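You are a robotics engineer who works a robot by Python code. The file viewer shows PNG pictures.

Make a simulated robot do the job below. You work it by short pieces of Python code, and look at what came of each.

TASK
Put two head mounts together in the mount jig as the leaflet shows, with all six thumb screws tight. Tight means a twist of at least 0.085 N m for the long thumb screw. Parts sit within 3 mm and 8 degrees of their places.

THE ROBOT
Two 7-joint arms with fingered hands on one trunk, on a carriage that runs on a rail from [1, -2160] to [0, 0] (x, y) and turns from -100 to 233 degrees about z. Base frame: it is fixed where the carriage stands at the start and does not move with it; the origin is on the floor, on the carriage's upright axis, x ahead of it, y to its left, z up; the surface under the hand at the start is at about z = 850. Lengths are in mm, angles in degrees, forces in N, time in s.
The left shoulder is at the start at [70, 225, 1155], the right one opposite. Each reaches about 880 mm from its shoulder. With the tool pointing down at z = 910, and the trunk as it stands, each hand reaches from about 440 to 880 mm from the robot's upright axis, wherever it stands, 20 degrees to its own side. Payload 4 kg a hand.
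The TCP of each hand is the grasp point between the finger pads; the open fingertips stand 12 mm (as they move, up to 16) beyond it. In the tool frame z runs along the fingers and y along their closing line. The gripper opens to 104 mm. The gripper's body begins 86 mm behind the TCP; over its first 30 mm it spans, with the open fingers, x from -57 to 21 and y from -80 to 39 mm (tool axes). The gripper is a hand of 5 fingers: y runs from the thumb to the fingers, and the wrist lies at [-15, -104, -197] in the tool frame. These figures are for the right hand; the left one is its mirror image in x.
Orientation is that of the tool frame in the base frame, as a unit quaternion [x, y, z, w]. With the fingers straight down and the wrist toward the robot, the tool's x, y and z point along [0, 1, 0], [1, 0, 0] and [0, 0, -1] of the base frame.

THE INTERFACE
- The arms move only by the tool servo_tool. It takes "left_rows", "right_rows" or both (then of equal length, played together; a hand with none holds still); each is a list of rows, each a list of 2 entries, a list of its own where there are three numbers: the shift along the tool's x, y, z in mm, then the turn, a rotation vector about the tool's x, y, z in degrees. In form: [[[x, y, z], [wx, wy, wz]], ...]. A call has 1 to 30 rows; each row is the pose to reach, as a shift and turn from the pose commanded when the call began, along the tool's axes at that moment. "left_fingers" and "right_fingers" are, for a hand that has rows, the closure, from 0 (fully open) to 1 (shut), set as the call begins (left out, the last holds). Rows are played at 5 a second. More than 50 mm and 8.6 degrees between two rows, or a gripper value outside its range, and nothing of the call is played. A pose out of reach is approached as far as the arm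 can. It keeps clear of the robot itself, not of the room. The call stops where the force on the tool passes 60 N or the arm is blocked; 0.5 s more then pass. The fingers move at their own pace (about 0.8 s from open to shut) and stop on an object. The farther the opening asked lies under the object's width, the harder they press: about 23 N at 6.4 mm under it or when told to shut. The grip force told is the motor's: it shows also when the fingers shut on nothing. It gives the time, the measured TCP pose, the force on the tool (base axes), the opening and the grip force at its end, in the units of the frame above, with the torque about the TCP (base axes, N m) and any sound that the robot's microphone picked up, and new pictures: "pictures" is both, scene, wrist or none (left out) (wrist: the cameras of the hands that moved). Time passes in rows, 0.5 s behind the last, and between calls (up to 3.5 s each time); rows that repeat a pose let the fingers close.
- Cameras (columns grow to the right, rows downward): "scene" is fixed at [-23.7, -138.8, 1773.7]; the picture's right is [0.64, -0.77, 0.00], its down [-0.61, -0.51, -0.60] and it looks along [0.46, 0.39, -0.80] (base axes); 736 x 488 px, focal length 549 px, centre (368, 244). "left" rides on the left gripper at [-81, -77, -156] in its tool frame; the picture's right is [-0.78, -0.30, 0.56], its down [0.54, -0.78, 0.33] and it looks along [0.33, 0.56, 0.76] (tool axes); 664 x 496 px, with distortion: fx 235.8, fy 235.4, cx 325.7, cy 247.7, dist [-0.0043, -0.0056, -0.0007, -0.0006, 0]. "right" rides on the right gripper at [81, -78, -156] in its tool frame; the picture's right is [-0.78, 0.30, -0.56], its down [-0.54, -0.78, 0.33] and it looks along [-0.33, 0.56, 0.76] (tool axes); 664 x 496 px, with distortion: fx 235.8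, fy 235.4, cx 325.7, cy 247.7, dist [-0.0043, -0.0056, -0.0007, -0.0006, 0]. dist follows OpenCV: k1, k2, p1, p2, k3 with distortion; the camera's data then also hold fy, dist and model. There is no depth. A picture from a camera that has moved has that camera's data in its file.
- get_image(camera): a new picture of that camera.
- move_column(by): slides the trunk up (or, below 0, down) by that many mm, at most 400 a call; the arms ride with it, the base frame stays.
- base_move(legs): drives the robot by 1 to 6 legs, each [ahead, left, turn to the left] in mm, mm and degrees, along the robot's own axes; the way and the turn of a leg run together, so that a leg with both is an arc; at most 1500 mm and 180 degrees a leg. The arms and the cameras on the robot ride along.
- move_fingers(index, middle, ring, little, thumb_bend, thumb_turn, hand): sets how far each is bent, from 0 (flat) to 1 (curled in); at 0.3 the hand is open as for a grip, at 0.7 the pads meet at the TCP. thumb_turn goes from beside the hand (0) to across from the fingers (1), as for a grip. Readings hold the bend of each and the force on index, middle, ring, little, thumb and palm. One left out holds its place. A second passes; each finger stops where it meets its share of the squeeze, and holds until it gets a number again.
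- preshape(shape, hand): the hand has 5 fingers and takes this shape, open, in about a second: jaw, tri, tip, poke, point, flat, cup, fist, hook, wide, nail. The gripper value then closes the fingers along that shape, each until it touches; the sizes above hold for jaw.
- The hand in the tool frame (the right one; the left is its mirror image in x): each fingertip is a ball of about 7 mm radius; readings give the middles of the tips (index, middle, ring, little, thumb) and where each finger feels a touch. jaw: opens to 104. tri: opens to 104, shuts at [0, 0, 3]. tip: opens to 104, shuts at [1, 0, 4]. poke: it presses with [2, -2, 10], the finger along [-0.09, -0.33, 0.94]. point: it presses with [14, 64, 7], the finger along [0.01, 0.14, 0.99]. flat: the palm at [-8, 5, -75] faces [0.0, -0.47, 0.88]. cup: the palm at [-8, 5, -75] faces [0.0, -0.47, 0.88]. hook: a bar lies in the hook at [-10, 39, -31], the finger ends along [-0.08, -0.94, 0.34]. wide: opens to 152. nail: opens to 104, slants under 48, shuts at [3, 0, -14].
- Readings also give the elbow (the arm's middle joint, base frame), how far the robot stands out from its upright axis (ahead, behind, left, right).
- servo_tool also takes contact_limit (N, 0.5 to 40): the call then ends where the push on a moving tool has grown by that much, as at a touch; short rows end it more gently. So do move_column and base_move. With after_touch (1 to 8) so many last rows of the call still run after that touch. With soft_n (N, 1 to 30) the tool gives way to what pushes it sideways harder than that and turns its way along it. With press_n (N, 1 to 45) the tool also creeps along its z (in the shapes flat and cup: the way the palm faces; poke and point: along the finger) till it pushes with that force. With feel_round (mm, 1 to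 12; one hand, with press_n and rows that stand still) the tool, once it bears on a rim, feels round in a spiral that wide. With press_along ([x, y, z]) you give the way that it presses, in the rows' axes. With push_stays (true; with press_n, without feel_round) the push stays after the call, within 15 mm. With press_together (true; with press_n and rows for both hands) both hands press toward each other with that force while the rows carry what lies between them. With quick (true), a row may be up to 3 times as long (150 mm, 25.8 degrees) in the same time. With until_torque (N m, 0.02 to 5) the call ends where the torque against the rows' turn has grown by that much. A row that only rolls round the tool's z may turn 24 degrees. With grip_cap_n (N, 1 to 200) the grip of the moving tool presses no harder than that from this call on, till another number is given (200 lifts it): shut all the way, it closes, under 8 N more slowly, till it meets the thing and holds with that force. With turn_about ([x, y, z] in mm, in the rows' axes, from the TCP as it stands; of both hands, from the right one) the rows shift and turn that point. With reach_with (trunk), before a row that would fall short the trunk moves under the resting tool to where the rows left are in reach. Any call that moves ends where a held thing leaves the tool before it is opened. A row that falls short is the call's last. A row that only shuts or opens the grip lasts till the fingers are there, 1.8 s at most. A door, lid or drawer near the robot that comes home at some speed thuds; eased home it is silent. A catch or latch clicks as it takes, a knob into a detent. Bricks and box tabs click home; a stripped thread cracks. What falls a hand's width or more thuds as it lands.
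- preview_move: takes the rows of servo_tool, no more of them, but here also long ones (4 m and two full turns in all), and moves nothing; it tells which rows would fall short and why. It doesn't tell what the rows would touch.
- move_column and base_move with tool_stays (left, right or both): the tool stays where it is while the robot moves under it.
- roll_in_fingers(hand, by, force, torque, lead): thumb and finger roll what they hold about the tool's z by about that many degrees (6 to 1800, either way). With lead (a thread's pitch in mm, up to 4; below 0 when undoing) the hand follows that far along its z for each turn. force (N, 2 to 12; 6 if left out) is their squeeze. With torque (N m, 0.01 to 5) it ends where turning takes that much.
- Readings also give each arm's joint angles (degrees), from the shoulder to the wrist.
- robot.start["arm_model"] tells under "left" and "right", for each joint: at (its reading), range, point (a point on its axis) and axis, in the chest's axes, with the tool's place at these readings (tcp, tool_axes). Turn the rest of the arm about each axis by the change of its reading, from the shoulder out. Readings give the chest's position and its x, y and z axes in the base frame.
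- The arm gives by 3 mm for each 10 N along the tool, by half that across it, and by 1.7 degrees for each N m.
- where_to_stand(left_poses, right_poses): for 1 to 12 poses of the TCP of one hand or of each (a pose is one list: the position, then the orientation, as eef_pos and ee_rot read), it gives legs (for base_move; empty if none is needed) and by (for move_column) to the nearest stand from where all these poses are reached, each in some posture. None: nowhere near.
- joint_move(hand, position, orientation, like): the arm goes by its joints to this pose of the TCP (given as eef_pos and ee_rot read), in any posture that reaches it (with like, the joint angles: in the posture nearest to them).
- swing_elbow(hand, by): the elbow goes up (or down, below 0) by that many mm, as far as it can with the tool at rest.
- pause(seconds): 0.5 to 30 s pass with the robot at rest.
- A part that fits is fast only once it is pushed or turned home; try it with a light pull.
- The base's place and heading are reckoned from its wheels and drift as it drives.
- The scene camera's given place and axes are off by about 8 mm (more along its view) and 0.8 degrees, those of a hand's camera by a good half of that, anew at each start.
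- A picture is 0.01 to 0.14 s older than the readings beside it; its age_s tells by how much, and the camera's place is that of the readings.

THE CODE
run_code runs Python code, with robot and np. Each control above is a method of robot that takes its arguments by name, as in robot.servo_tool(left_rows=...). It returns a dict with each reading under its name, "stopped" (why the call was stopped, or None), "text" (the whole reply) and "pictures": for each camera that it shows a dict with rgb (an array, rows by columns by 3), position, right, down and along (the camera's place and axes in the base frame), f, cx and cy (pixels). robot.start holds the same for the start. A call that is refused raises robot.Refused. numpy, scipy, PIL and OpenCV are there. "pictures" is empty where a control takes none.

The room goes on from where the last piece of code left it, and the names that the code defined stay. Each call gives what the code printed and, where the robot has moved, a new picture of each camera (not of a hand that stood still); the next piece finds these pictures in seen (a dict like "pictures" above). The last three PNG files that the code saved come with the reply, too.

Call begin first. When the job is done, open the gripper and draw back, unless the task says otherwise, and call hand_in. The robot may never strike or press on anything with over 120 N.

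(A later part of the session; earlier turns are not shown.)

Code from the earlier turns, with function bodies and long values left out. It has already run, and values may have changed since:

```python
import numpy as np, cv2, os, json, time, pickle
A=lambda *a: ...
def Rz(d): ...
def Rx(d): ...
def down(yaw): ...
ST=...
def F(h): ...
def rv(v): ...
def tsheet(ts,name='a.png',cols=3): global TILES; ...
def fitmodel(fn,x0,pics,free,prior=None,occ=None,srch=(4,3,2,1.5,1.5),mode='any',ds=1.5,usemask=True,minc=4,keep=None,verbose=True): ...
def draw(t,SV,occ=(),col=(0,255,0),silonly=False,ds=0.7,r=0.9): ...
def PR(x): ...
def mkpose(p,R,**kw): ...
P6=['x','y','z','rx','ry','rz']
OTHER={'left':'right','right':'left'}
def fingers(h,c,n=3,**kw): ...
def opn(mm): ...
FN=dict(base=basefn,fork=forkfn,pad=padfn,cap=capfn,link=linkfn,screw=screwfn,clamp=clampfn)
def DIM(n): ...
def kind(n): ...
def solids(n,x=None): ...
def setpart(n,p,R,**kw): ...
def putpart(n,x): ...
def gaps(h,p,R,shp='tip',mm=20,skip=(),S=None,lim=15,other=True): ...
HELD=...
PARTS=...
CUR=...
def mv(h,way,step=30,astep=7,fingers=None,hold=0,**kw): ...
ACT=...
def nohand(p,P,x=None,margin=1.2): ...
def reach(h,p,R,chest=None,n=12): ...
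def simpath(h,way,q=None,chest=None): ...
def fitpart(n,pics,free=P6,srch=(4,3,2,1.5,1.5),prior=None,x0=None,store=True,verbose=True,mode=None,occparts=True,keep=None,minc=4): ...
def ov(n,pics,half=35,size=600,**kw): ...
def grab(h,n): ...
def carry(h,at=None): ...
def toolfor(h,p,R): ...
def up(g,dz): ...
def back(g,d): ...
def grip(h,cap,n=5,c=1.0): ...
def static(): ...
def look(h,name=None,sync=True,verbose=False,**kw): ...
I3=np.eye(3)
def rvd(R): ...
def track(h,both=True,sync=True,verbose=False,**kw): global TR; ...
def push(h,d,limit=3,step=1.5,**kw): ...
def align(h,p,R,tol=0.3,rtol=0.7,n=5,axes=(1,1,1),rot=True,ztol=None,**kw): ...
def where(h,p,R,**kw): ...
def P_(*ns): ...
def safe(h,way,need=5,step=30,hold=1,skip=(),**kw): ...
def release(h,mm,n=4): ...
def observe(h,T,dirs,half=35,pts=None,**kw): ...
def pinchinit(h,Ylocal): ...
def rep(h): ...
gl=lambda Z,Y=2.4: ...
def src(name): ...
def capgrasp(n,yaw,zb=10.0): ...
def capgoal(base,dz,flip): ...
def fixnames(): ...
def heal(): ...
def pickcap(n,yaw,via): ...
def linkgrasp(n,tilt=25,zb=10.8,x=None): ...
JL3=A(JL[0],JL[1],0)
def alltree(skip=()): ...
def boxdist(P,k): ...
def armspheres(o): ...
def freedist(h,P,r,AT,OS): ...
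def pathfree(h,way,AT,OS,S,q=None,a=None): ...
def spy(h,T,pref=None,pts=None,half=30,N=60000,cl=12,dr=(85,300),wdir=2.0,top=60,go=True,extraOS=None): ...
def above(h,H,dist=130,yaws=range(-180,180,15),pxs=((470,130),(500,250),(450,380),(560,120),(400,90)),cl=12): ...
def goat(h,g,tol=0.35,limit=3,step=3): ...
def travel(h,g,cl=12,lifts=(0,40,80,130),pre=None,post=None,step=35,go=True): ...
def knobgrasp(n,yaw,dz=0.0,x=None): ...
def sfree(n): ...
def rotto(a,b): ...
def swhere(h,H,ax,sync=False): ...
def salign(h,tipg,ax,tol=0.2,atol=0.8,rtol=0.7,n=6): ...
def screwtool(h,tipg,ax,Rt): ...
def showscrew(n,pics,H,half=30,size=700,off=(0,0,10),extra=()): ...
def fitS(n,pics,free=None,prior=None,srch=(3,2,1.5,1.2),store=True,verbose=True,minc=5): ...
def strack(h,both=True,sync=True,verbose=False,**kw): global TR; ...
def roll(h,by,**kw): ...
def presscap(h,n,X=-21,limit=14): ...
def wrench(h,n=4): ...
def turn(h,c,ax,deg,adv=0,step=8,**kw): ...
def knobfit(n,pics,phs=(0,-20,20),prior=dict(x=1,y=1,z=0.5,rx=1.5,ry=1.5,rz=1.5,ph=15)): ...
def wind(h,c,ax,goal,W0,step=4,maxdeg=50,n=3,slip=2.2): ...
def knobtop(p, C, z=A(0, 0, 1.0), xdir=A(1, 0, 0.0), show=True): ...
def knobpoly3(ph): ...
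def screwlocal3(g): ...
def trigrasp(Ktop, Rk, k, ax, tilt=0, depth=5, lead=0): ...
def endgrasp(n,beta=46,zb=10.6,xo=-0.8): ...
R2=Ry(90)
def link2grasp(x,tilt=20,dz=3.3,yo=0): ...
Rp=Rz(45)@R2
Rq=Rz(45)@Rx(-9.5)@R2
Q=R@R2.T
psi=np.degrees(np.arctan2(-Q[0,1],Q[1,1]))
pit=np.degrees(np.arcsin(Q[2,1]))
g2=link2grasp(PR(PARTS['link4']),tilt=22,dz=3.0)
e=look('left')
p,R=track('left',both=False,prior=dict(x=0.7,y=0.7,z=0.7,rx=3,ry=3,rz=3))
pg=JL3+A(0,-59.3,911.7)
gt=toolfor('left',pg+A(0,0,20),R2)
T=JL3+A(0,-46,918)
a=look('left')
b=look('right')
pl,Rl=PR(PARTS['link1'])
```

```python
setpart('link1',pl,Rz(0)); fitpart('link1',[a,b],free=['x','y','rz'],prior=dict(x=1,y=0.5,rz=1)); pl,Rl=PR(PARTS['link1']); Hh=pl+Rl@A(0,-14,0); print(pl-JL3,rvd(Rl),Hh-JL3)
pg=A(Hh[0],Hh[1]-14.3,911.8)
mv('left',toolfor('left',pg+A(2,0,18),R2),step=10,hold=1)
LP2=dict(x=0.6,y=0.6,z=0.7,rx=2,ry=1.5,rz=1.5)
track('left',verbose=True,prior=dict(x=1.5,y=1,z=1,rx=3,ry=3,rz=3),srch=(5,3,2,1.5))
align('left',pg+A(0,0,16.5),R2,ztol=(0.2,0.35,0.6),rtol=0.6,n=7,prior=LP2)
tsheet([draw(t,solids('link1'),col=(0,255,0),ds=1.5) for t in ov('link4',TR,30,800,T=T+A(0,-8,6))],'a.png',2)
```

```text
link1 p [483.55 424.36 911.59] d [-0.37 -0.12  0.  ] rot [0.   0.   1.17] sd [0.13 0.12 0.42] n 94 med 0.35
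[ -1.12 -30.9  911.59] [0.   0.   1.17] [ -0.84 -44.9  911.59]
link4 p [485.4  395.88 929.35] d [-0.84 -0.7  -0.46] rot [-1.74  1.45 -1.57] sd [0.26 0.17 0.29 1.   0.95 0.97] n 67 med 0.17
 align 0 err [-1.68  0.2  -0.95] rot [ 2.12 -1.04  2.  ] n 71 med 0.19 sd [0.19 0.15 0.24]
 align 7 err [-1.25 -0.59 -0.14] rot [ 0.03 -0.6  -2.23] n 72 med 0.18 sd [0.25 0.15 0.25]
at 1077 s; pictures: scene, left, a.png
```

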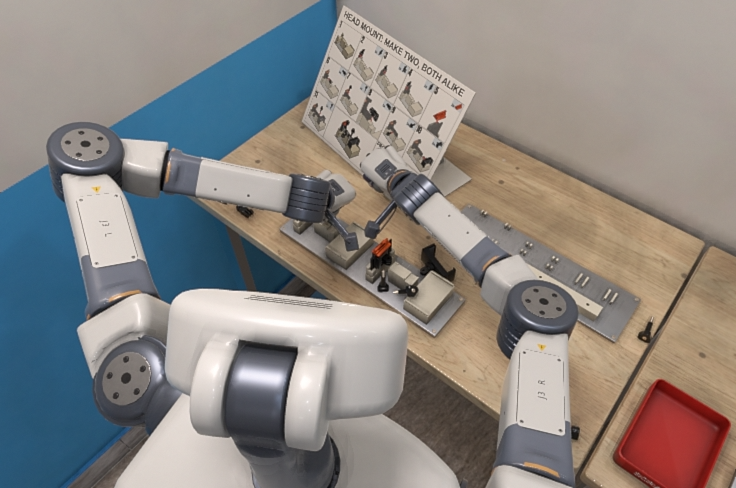

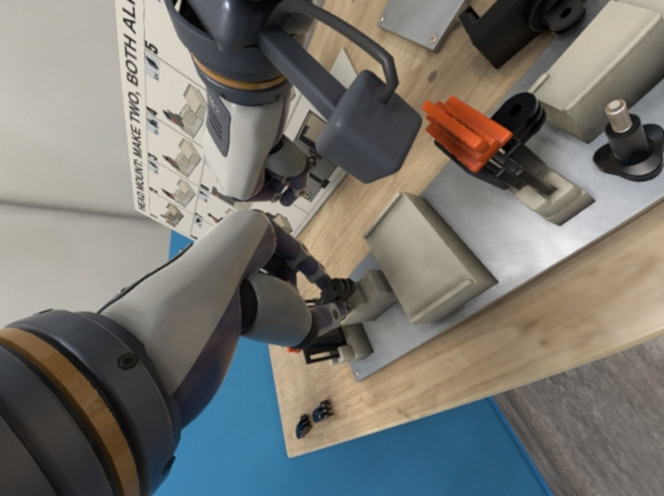

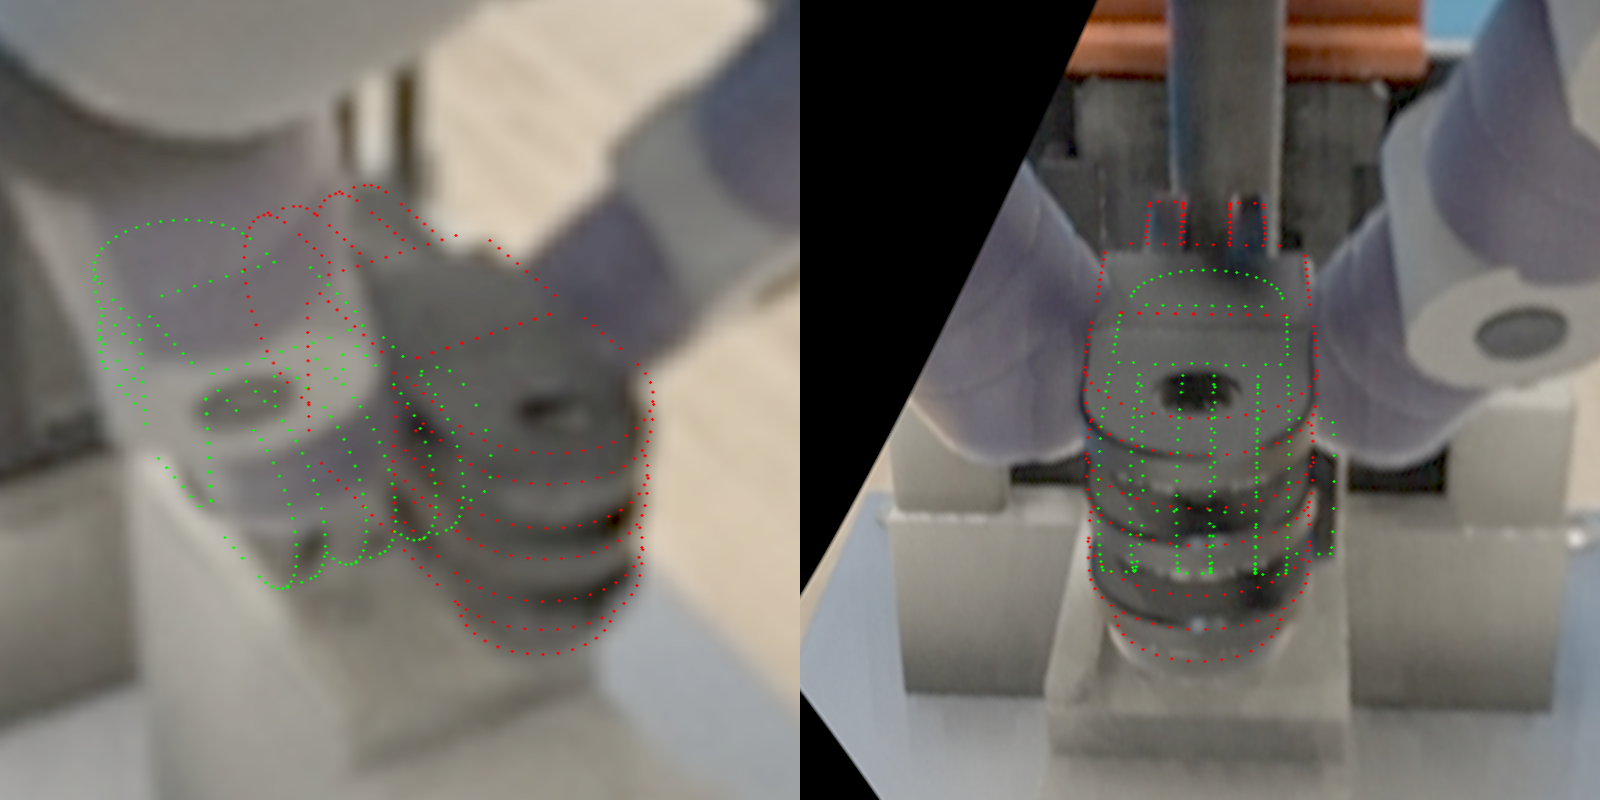

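```python
def fitall(n,pics,free=P6,prior=None,srch=(3,2,1.5,1.2),store=True,verbose=True,minc=4,w=None):
    p0,Ra=PR(PARTS[n]); x0=mkpose(p0,Ra,**DIM(n))
    occ=static()+[V for m in PARTS if m!=n and np.linalg.norm(PR(PARTS[m])[0]-p0)<130 for V in solids(m)]
    x=fitmodel(FN[kind(n)],x0,pics,list(free),prior=prior or dict(rx=3,ry=3,rz=3),occ=occ,srch=srch,mode='any',ds=1,usemask=False,keep=lambda p,P,x:nohand(p,P,margin=0.3),verbose=False,minc=minc)
    p,R=PR(x)
    if verbose: print(n,'p',p,'d',p-p0,'rot',A(x['rx'],x['ry'],x['rz']),'sd',A(list(x['_sd'].values())),'n',x['_n'],'med %.2f'%x['_med'])
    if store: putpart(n,x)
    return x
for i in range(3):
    fitall('link4',TR,prior=dict(x=1,y=1,z=1,rx=2,ry=2,rz=2)); p,R=PR(PARTS['link4']); print(p-pg,rvd(R@R2.T))
print(ST['left_fingertips'],rvd(ACT['left'][1]@(Rx(22)@down(0)).T))
tsheet(ov('link4',TR,24,900,T=T+A(0,-12,10)),'a.png',2)
```

```text
link4 p [485.25 396.76 927.99] d [ 0.17  0.11 -0.45] rot [-1.5  -1.32 -1.21] sd [0.03 0.11 0.1  0.25 0.36 0.19] n 235 med 0.29
[ 1.42  0.7  16.19] [-1.55 -0.69  1.01]
link4 p [485.26 396.77 927.95] d [ 0.01  0.01 -0.04] rot [-0.08 -0.13 -0.08] sd [0.02 0.12 0.1  0.24 0.33 0.14] n 241 med 0.28
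[ 1.42  0.71 16.15] [-1.63 -0.82  0.93]
link4 p [485.26 396.78 927.94] d [ 0.  0. -0.] rot [-0.01 -0.01 -0.  ] sd [0.02 0.12 0.1  0.24 0.33 0.14] n 241 med 0.28
[ 1.43  0.71 16.14] [-1.63 -0.83  0.92]
[[-1.4, 10.7, 4.0], [7.7, -2.1, -58.4], [25.3, -4.1, -66.1], [38.0, -5.0, -71.0], [-2.8, -12.6, 3.0]] [ 3.27 -0.2  -2.15]
at 1077 s; pictures: a.png
```

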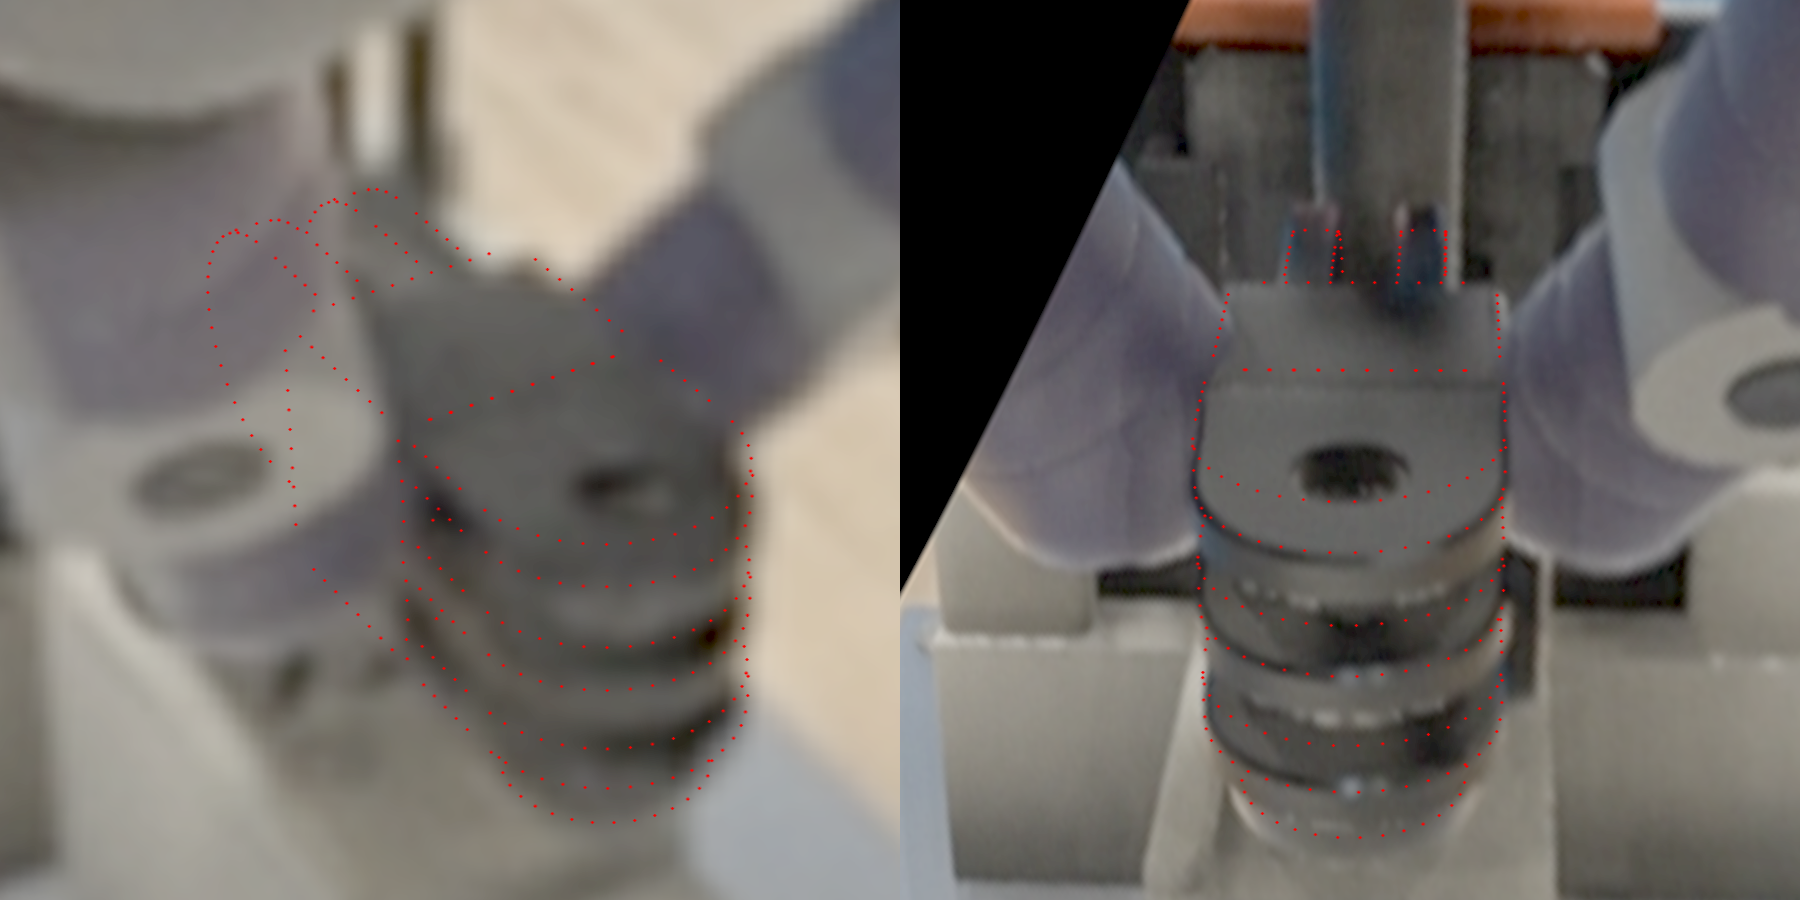

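```python
p1,R1=PR(PARTS['link4']); res=[]
for dr in (0,3,6,9,12):
    for dz in (0,-1):
        setpart('link4',p1+A(0,-0.5,dz),Rx(dr)@R1); x=fitall('link4',TR,prior=dict(x=1,y=1,z=1,rx=2,ry=2,rz=2),verbose=False,store=False); p,R=PR(x)
        print(dr,dz,p-pg,rvd(R@R2.T),x['_n'],'%.3f'%x['_med']); res.append((x['_med']/x['_n'],x))
putpart('link4',min(res,key=lambda v:v[0])[1])
tsheet(ov('link4',TR,24,900,T=T+A(0,-12,10)),'a.png',2)
```

```text
0 0 [ 1.43  0.7  16.14] [-1.66 -0.82  0.92] 242 0.283
0 -1 [ 1.39  0.6  15.75] [3.71 0.9  1.72] 293 0.300
3 0 [ 1.39  0.61 15.77] [3.82 0.93 1.74] 291 0.292
3 -1 [ 1.39  0.5  15.77] [ 4.54 -0.1   1.07] 287 0.300
6 0 [ 1.39  0.5  15.79] [ 4.54 -0.04  1.11] 285 0.292
6 -1 [ 1.4   0.44 15.79] [ 4.71 -0.47  0.91] 281 0.280
9 0 [ 1.4   0.46 15.79] [ 4.81 -0.34  0.92] 280 0.275
9 -1 [ 1.49  0.88 14.99] [10.16 -0.92  1.01] 244 0.281
12 0 [ 1.49  0.86 15.07] [10.39 -0.91  1.01] 245 0.289
12 -1 [ 1.49  0.87 15.03] [10.33 -0.89  1.02] 243 0.292
at 1077 s; pictures: a.png
```

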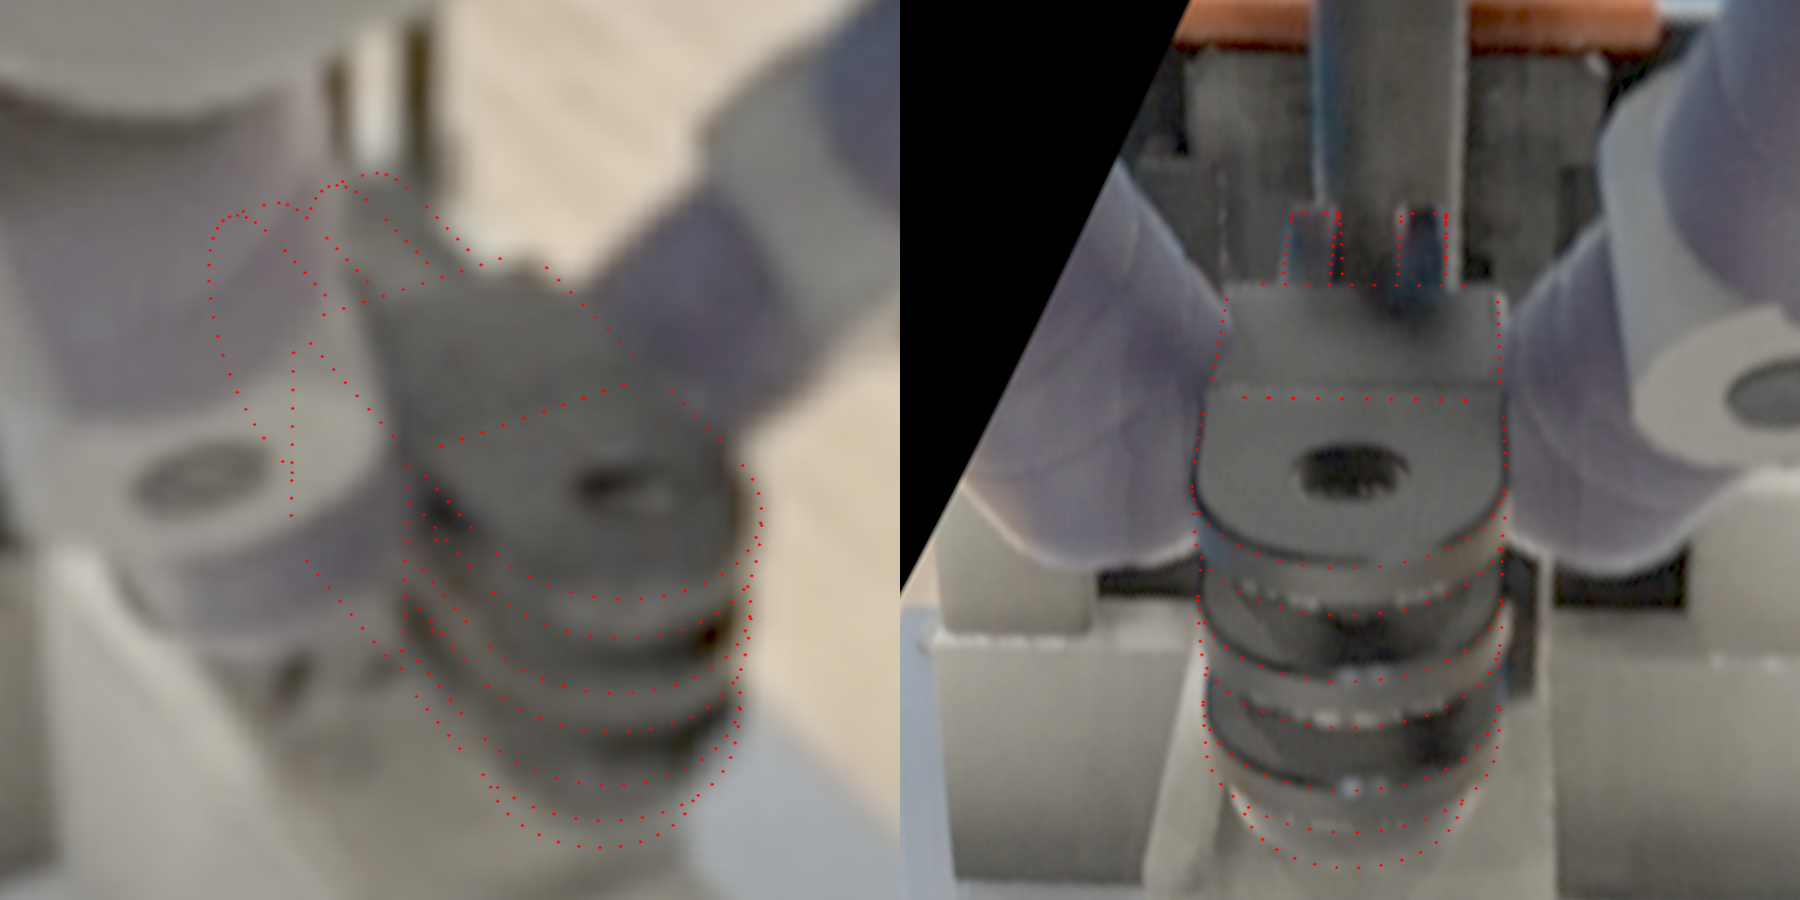

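```python
code=r'''
def fitall(n,pics,free=P6,prior=None,srch=(3,2,1.5,1.2),store=True,verbose=True,minc=4,w=None):
    p0,Ra=PR(PARTS[n]); x0=mkpose(p0,Ra,**DIM(n))
    occ=static()+[V for m in PARTS if m!=n and np.linalg.norm(PR(PARTS[m])[0]-p0)<130 for V in solids(m)]
    x=fitmodel(FN[kind(n)],x0,pics,list(free),prior=prior or dict(rx=3,ry=3,rz=3),occ=occ,srch=srch,mode='any',ds=1,usemask=False,keep=lambda p,P,x:nohand(p,P,margin=0.3),verbose=False,minc=minc)
    p,R=PR(x)
    if verbose: print(n,'p',p,'d',p-p0,'rot',A(x['rx'],x['ry'],x['rz']),'sd',A(list(x['_sd'].values())),'n',x['_n'],'med %.2f'%x['_med'])
    if store: putpart(n,x)
    return x
def sethold(h,p,R):
    n=HELD[h][0]; setpart(n,p,R); pt,Rt=ACT[h]; HELD[h]=(n,Rt.T@(p-pt),Rt.T@R)
def rigid(h,sync=True,both=True):
    global TR
    a=look(h,sync=sync); carry(h,ACT[h]); TR=[a]+([look(OTHER[h],sync=False)] if both else []); return PR(PARTS[HELD[h][0]])
def ralign(h,p,R,tol=(0.2,0.3,0.5),rtol=0.5,n=7):
    for i in range(n+1):
        q,Q=rigid(h,both=False); e=A(p)-q; er=rvd(R@Q.T); done=i==n or ((abs(e)<A(tol)).all() and abs(er).max()<rtol)
        if done: break
        e=np.where(abs(e)>1.5,e,0.6*e); er=np.where(abs(er)>1.5,er,np.where(abs(er)>rtol*0.7,0.6*er,0))
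        r=mv(h,toolfor(h,q+e,rv(np.radians(er))@Q),step=8,astep=3,hold=2)
        if r['stopped'] or r['short']: break
    print(' ralign',i,'err',e,'rot',er); return rigid(h,sync=False)
'''
open('/workdir/lib29.py','w').write(code); exec(code)
sethold('left',pg+A(1.42,0.45,16.3),rv(np.radians([4.3,-0.5,0.9]))@R2)
pg=pg+A(0.15,0,0)
ralign('left',pg+A(0,0,16.3),R2)
x=fitall('link4',TR,prior=dict(x=0.5,y=0.3,z=0.3,rx=0.5,ry=0.7,rz=0.7),srch=(1.5,1.2),store=False); p,R=PR(x); print(p-pg,rvd(R@R2.T))
tsheet([draw(t,solids('link1'),col=(0,255,0),ds=2.5) for t in ov('link4',TR,24,900,T=T+A(0,-12,10))],'a.png',2)
```

```text
ralign 7 err [ 0.39 -0.54  0.53] rot [ 0.   -0.31 -0.33]
link4 p [483.65 397.2  927.32] d [ 0.07  0.62 -0.25] rot [-0.11  0.11 -0.9 ] sd [0.03 0.11 0.08 0.21 0.29 0.14] n 285 med 0.30
[-0.33  1.14 15.52] [-0.11  0.42 -0.57]
at 1082 s; pictures: scene, left, a.png
```

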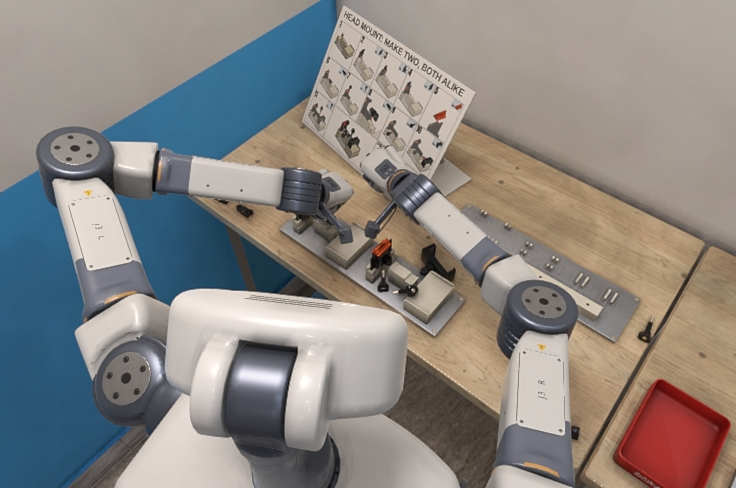

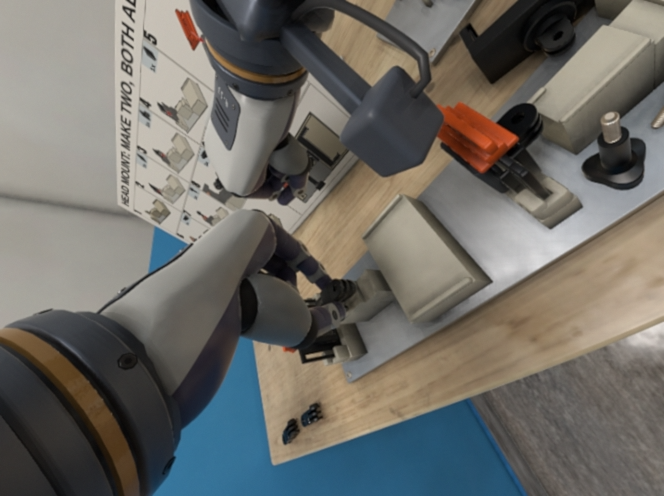

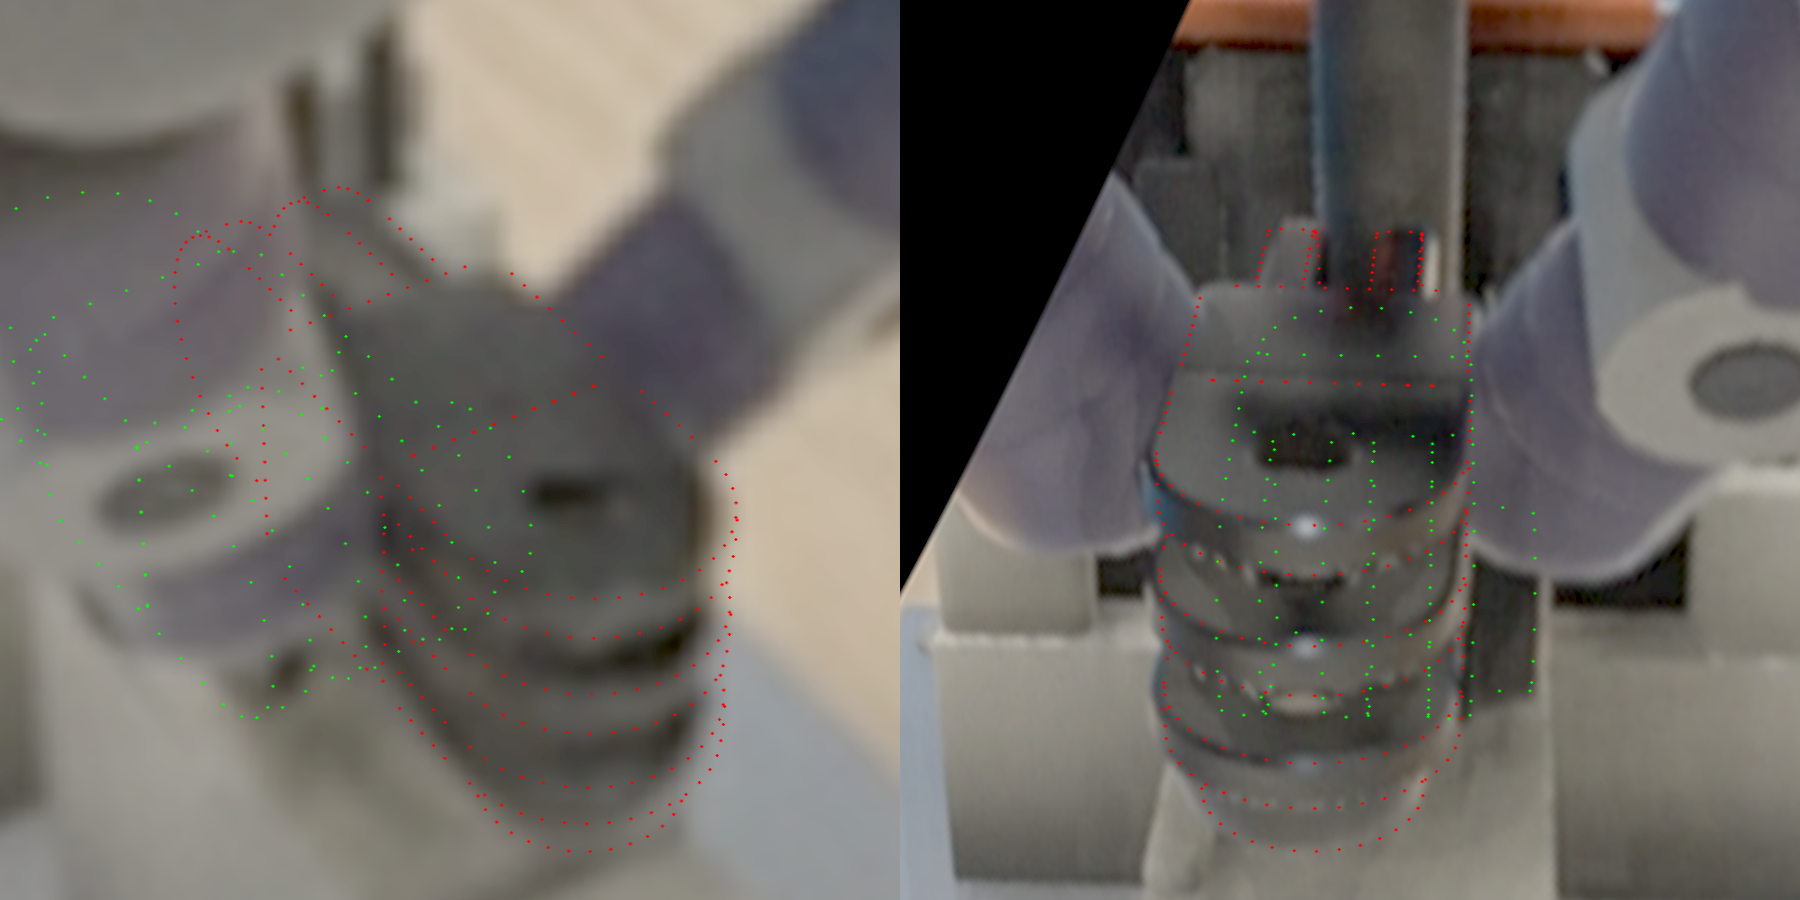

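```python
sethold('left',p,R)
def rep2(h,pg,Rg,fit=True,prior=dict(x=0.5,y=0.3,z=0.3,rx=0.7,ry=0.7,rz=0.7)):
    q,Q=rigid(h,sync=False); print(' rigid',q-pg,rvd(Q@Rg.T),'F',F(h),'cmd-act',CUR[h][0]-ACT[h][0])
    if fit:
        x=fitall(HELD[h][0],TR,prior=prior,srch=(1.5,1.2),store=False,verbose=False); q,Q=PR(x); print(' fit  ',q-pg,rvd(Q@Rg.T),x['_n'],'%.2f'%x['_med'])
    return q,Q
mv('left',CUR['left'][0]+A(0.25,-1.3,0),hold=2); rep2('left',pg,R2)
push('left',(0,0,-6),limit=2.5,step=1.0); rep2('left',pg,R2)
tsheet([draw(t,solids('link1'),col=(0,255,0),ds=2.5) for t in ov('link4',TR,24,900,T=T+A(0,-12,5))],'a.png',2)
```

```text
rigid [-0.39 -0.49 15.49] [-0.12  0.42 -0.6 ] F [-0.6 -0.2 -0.4] cmd-act [0.31 0.35 0.03]
 fit   [-0.34 -0.27 15.43] [ 0.16 -0.29 -0.92] 288 0.30
 push moved [ 0.09  0.58 -5.04] F [-0.4 -1.  -0.1] T [0.   0.01 0.03] stop None open 6.9
 rigid [-0.31 -0.01 10.71] [-0.15  0.43 -0.56] F [-0.4 -1.  -0.1] cmd-act [ 0.23 -0.13 -1.19]
 fit   [-0.44  0.02 10.55] [-0.32  1.49 -1.16] 297 0.31
at 1085 s; pictures: scene, left, a.png
```

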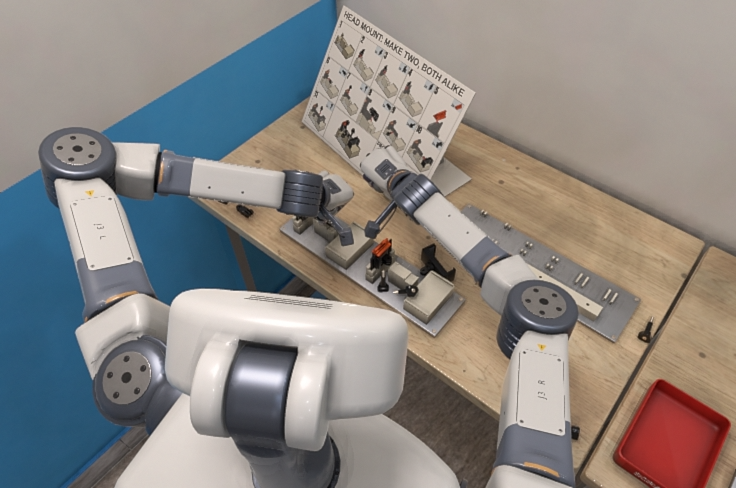

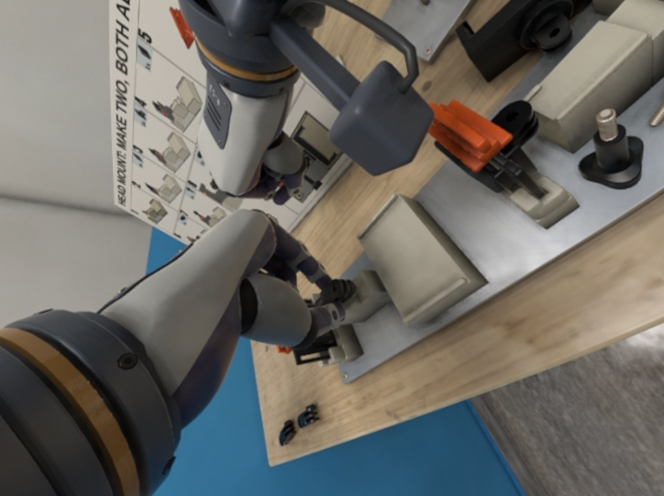

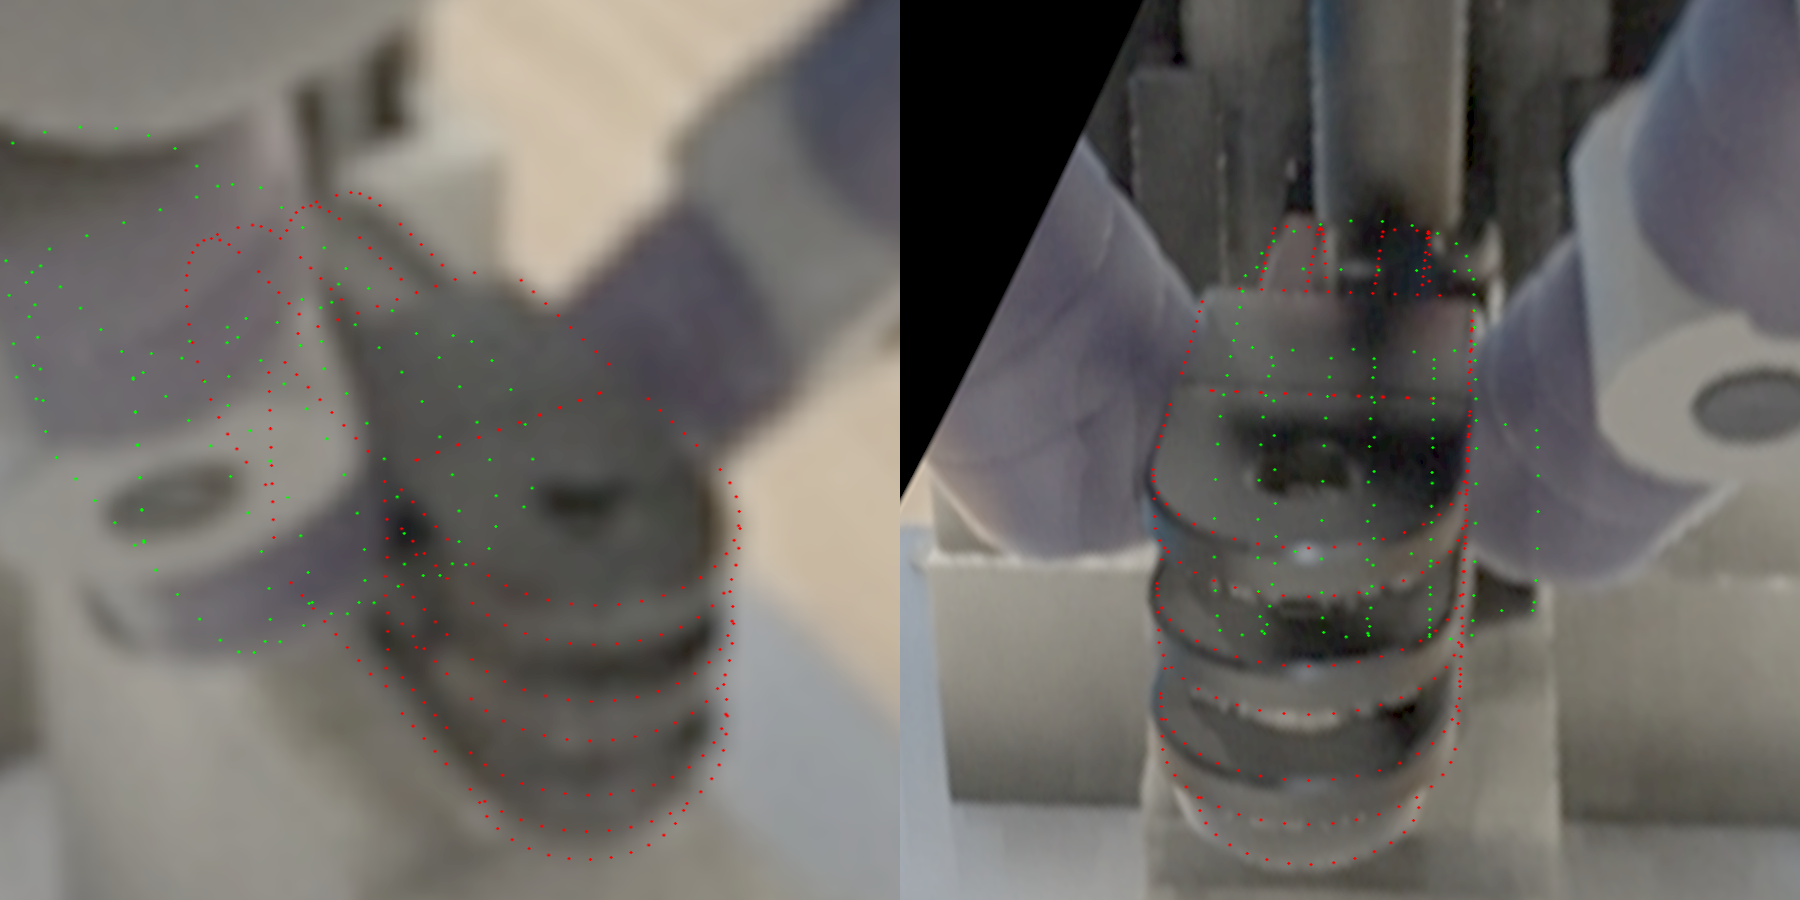

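```python
push('left',(0.9,0,-6),limit=3,step=1.2); rep2('left',pg,R2)
push('left',(0,0,-6),limit=2.5,step=0.8); rep2('left',pg,R2); print(ST['left_finger forces'],ST['left_touch'])
tsheet([draw(t,solids('link1'),col=(0,255,0),ds=2.5) for t in ov('link4',TR,24,900,T=T+A(0,-12,-4))],'a.png',2)
```

```text
push moved [ 0.78 -0.11 -4.44] F [0.1 0.4 0. ] T [0.01 0.02 0.01] stop None open 6.9
 rigid [ 1.05 -0.58  5.1 ] [-0.13  0.4  -0.56] F [0.1 0.4 0. ] cmd-act [-0.23  0.44 -1.58]
 fit   [ 1.01 -0.4   5.  ] [ 0.73  0.46 -1.34] 286 0.30
  >> stopped in row 8 (left hand): the force on the tool changed by as much as was asked; the commanded pose now lies on the row's line, as far along as the tool got
 push moved [-0.76 -0.36 -4.08] F [0.  0.8 0.4] T [-0.01 -0.01  0.  ] stop stopped in row 8 (left hand): the force on the tool changed by as much as was asked; the commanded pose now lies on the row's line, as far along as the tool got open 7.3
 rigid [ 0.83 -0.39 -0.58] [-0.13  0.41 -0.56] F [0.  0.8 0.4] cmd-act [-0.77 -0.12  0.02]
 fit   [ 0.91 -0.18 -0.27] [ 0.83 -0.34 -1.9 ] 270 0.30
[11.0, 0.1, 0.1, 0.0, 10.6, 0.1] [[-1.3, 7.0, 3.4], None, None, None, [0.2, -8.1, 2.8]]
at 1088 s; pictures: scene, left, a.png
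```

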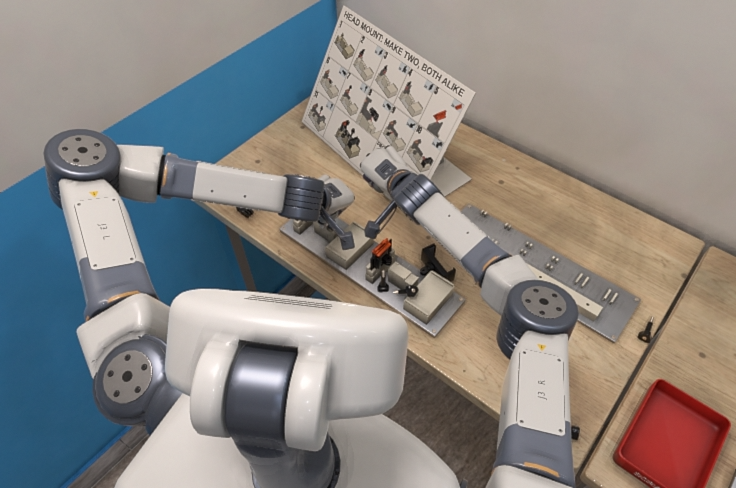

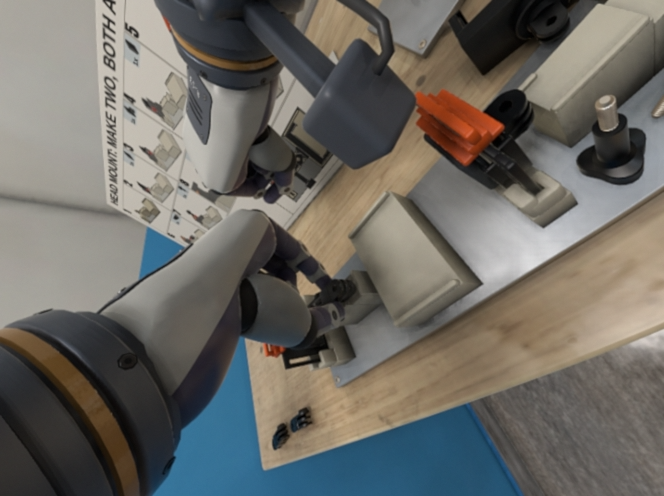

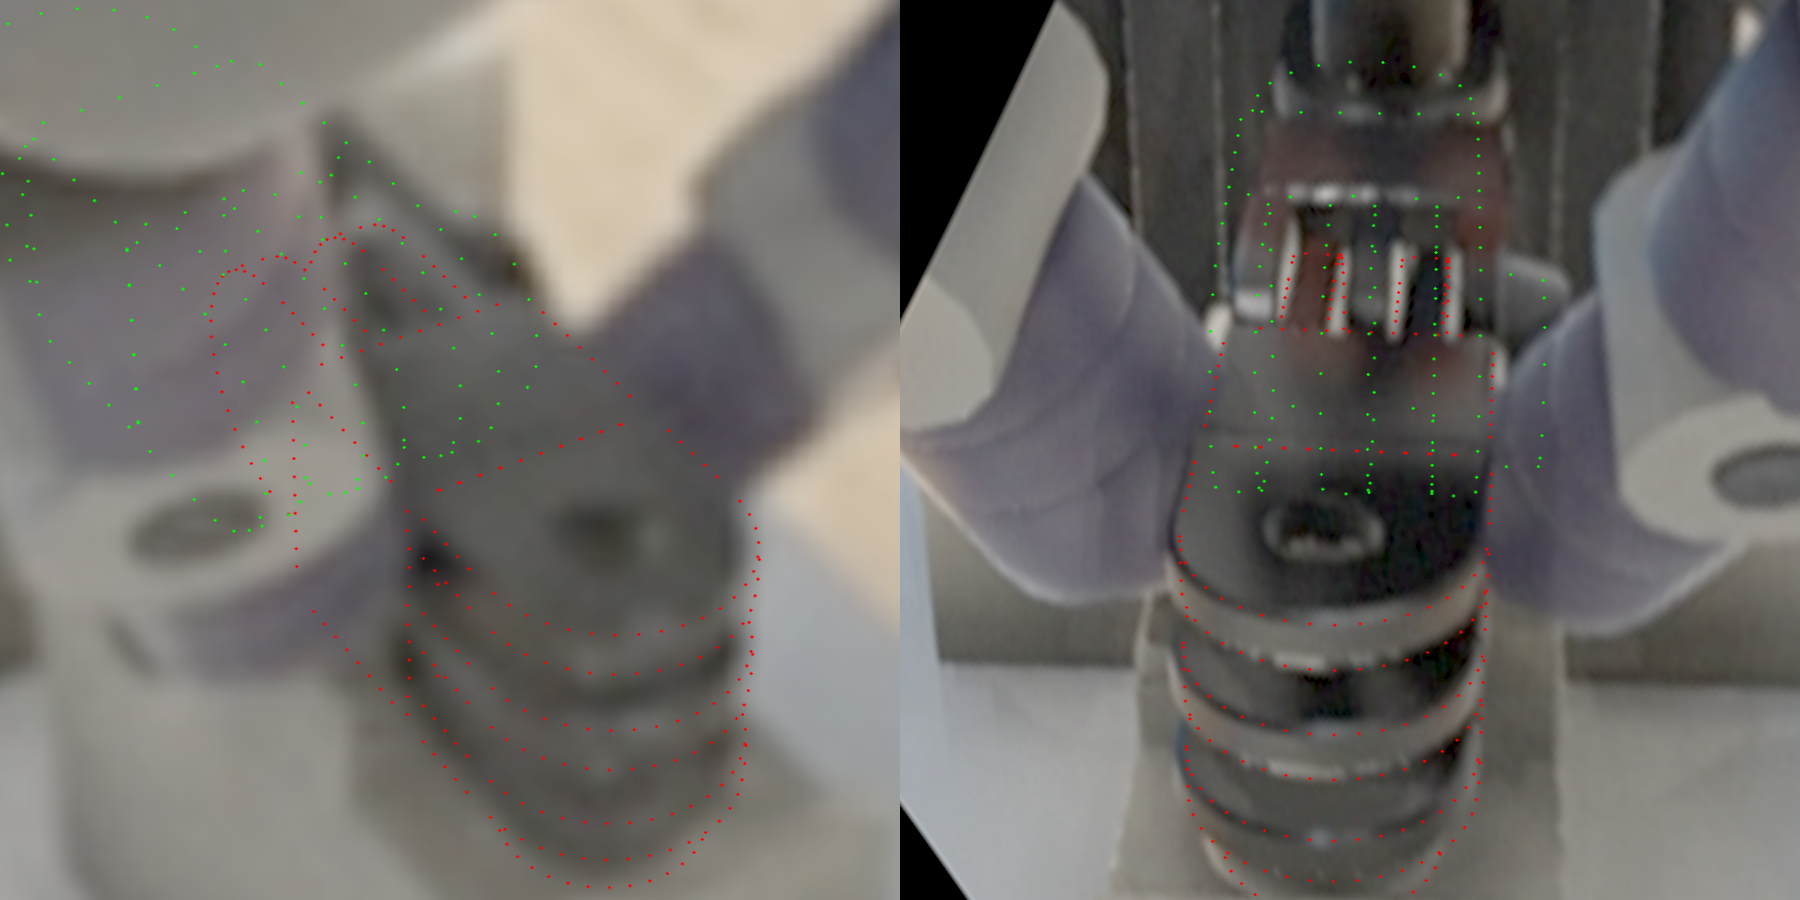

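```python
mv('left',CUR['left'][0]+A(0.3,0.9,0.2),hold=2); q,Q=rep2('left',pg,R2); sethold('left',q,Q)
fingers('left',opn(18),3); release('left',26,2)
mv('left',back(CUR['left'],12),step=4); mv('left',back(CUR['left'],25),step=15,hold=1)
a=look('left'); b=look('right',sync=False)
setpart('link4',A(q[0],q[1],911.8),R2); fitall('link4',[a,b],free=['x','y','rz','rx'],prior=dict(x=0.5,y=0.5,rz=1.5,rx=1))
setpart('link1',PR(PARTS['link1'])[0]+A(1,0,0),I3); fitall('link1',[a,b],free=['x','y','rz'],prior=dict(x=0.7,y=0.5,rz=1.5))
for n,s in (('link1',-14),('link4',14)):
    p,R=PR(PARTS[n]); print(n,p+R@A(0,s,0)-JL3)
mv('left',up(CUR['left'],50),step=25)
travel('right',(A(500,40,1090),down(65)),lifts=(0,30,60))
H2=JL3+A(-7.3,-45,911.7)
c=spy('left',H2,[(-1,0,0.02)],pts=[H2],N=60000,half=25,dr=(100,260),wdir=12)
tsheet([draw(t,solids('link1'),col=(0,255,0),ds=2) for t in ov('link4',[a,b]+([c] if c else []),25,620,T=H2+A(4,-4,0))],'a.png',3)
```

```text
rigid [ 1.2   0.04 -0.47] [-0.15  0.44 -0.55] F [-0.3  0.3  0.9] cmd-act [-0.84  0.35  0.11]
 fit   [ 1.14  0.35 -0.26] [ 0.78  0.18 -1.57] 276 0.30
link4 p [485.08 396.15 911.8 ] d [-0.04 -0.26  0.  ] rot [ 1.05  0.   -1.24] sd [0.02 0.07 0.09 0.19] n 384 med 0.28
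link1 p [484.9  423.83 911.59] d [ 0.35 -0.53  0.  ] rot [0.   0.   0.27] sd [0.05 0.12 0.22] n 153 med 0.24
link1 [  0.29 -45.42 911.59]
link4 [  0.72 -45.11 912.06]
 travel right lift 0 clear 27 qm 20
 spy left dir [-1.    0.03  0.04] dist 142 res 2.76 clear 10 q [  82.   78. -127.  110.  -56.  -70.  130.]
  err 0.7 nloc (85, 126) [0.08 0.07 0.05]
at 1099 s; pictures: scene, right, left, a.png
```

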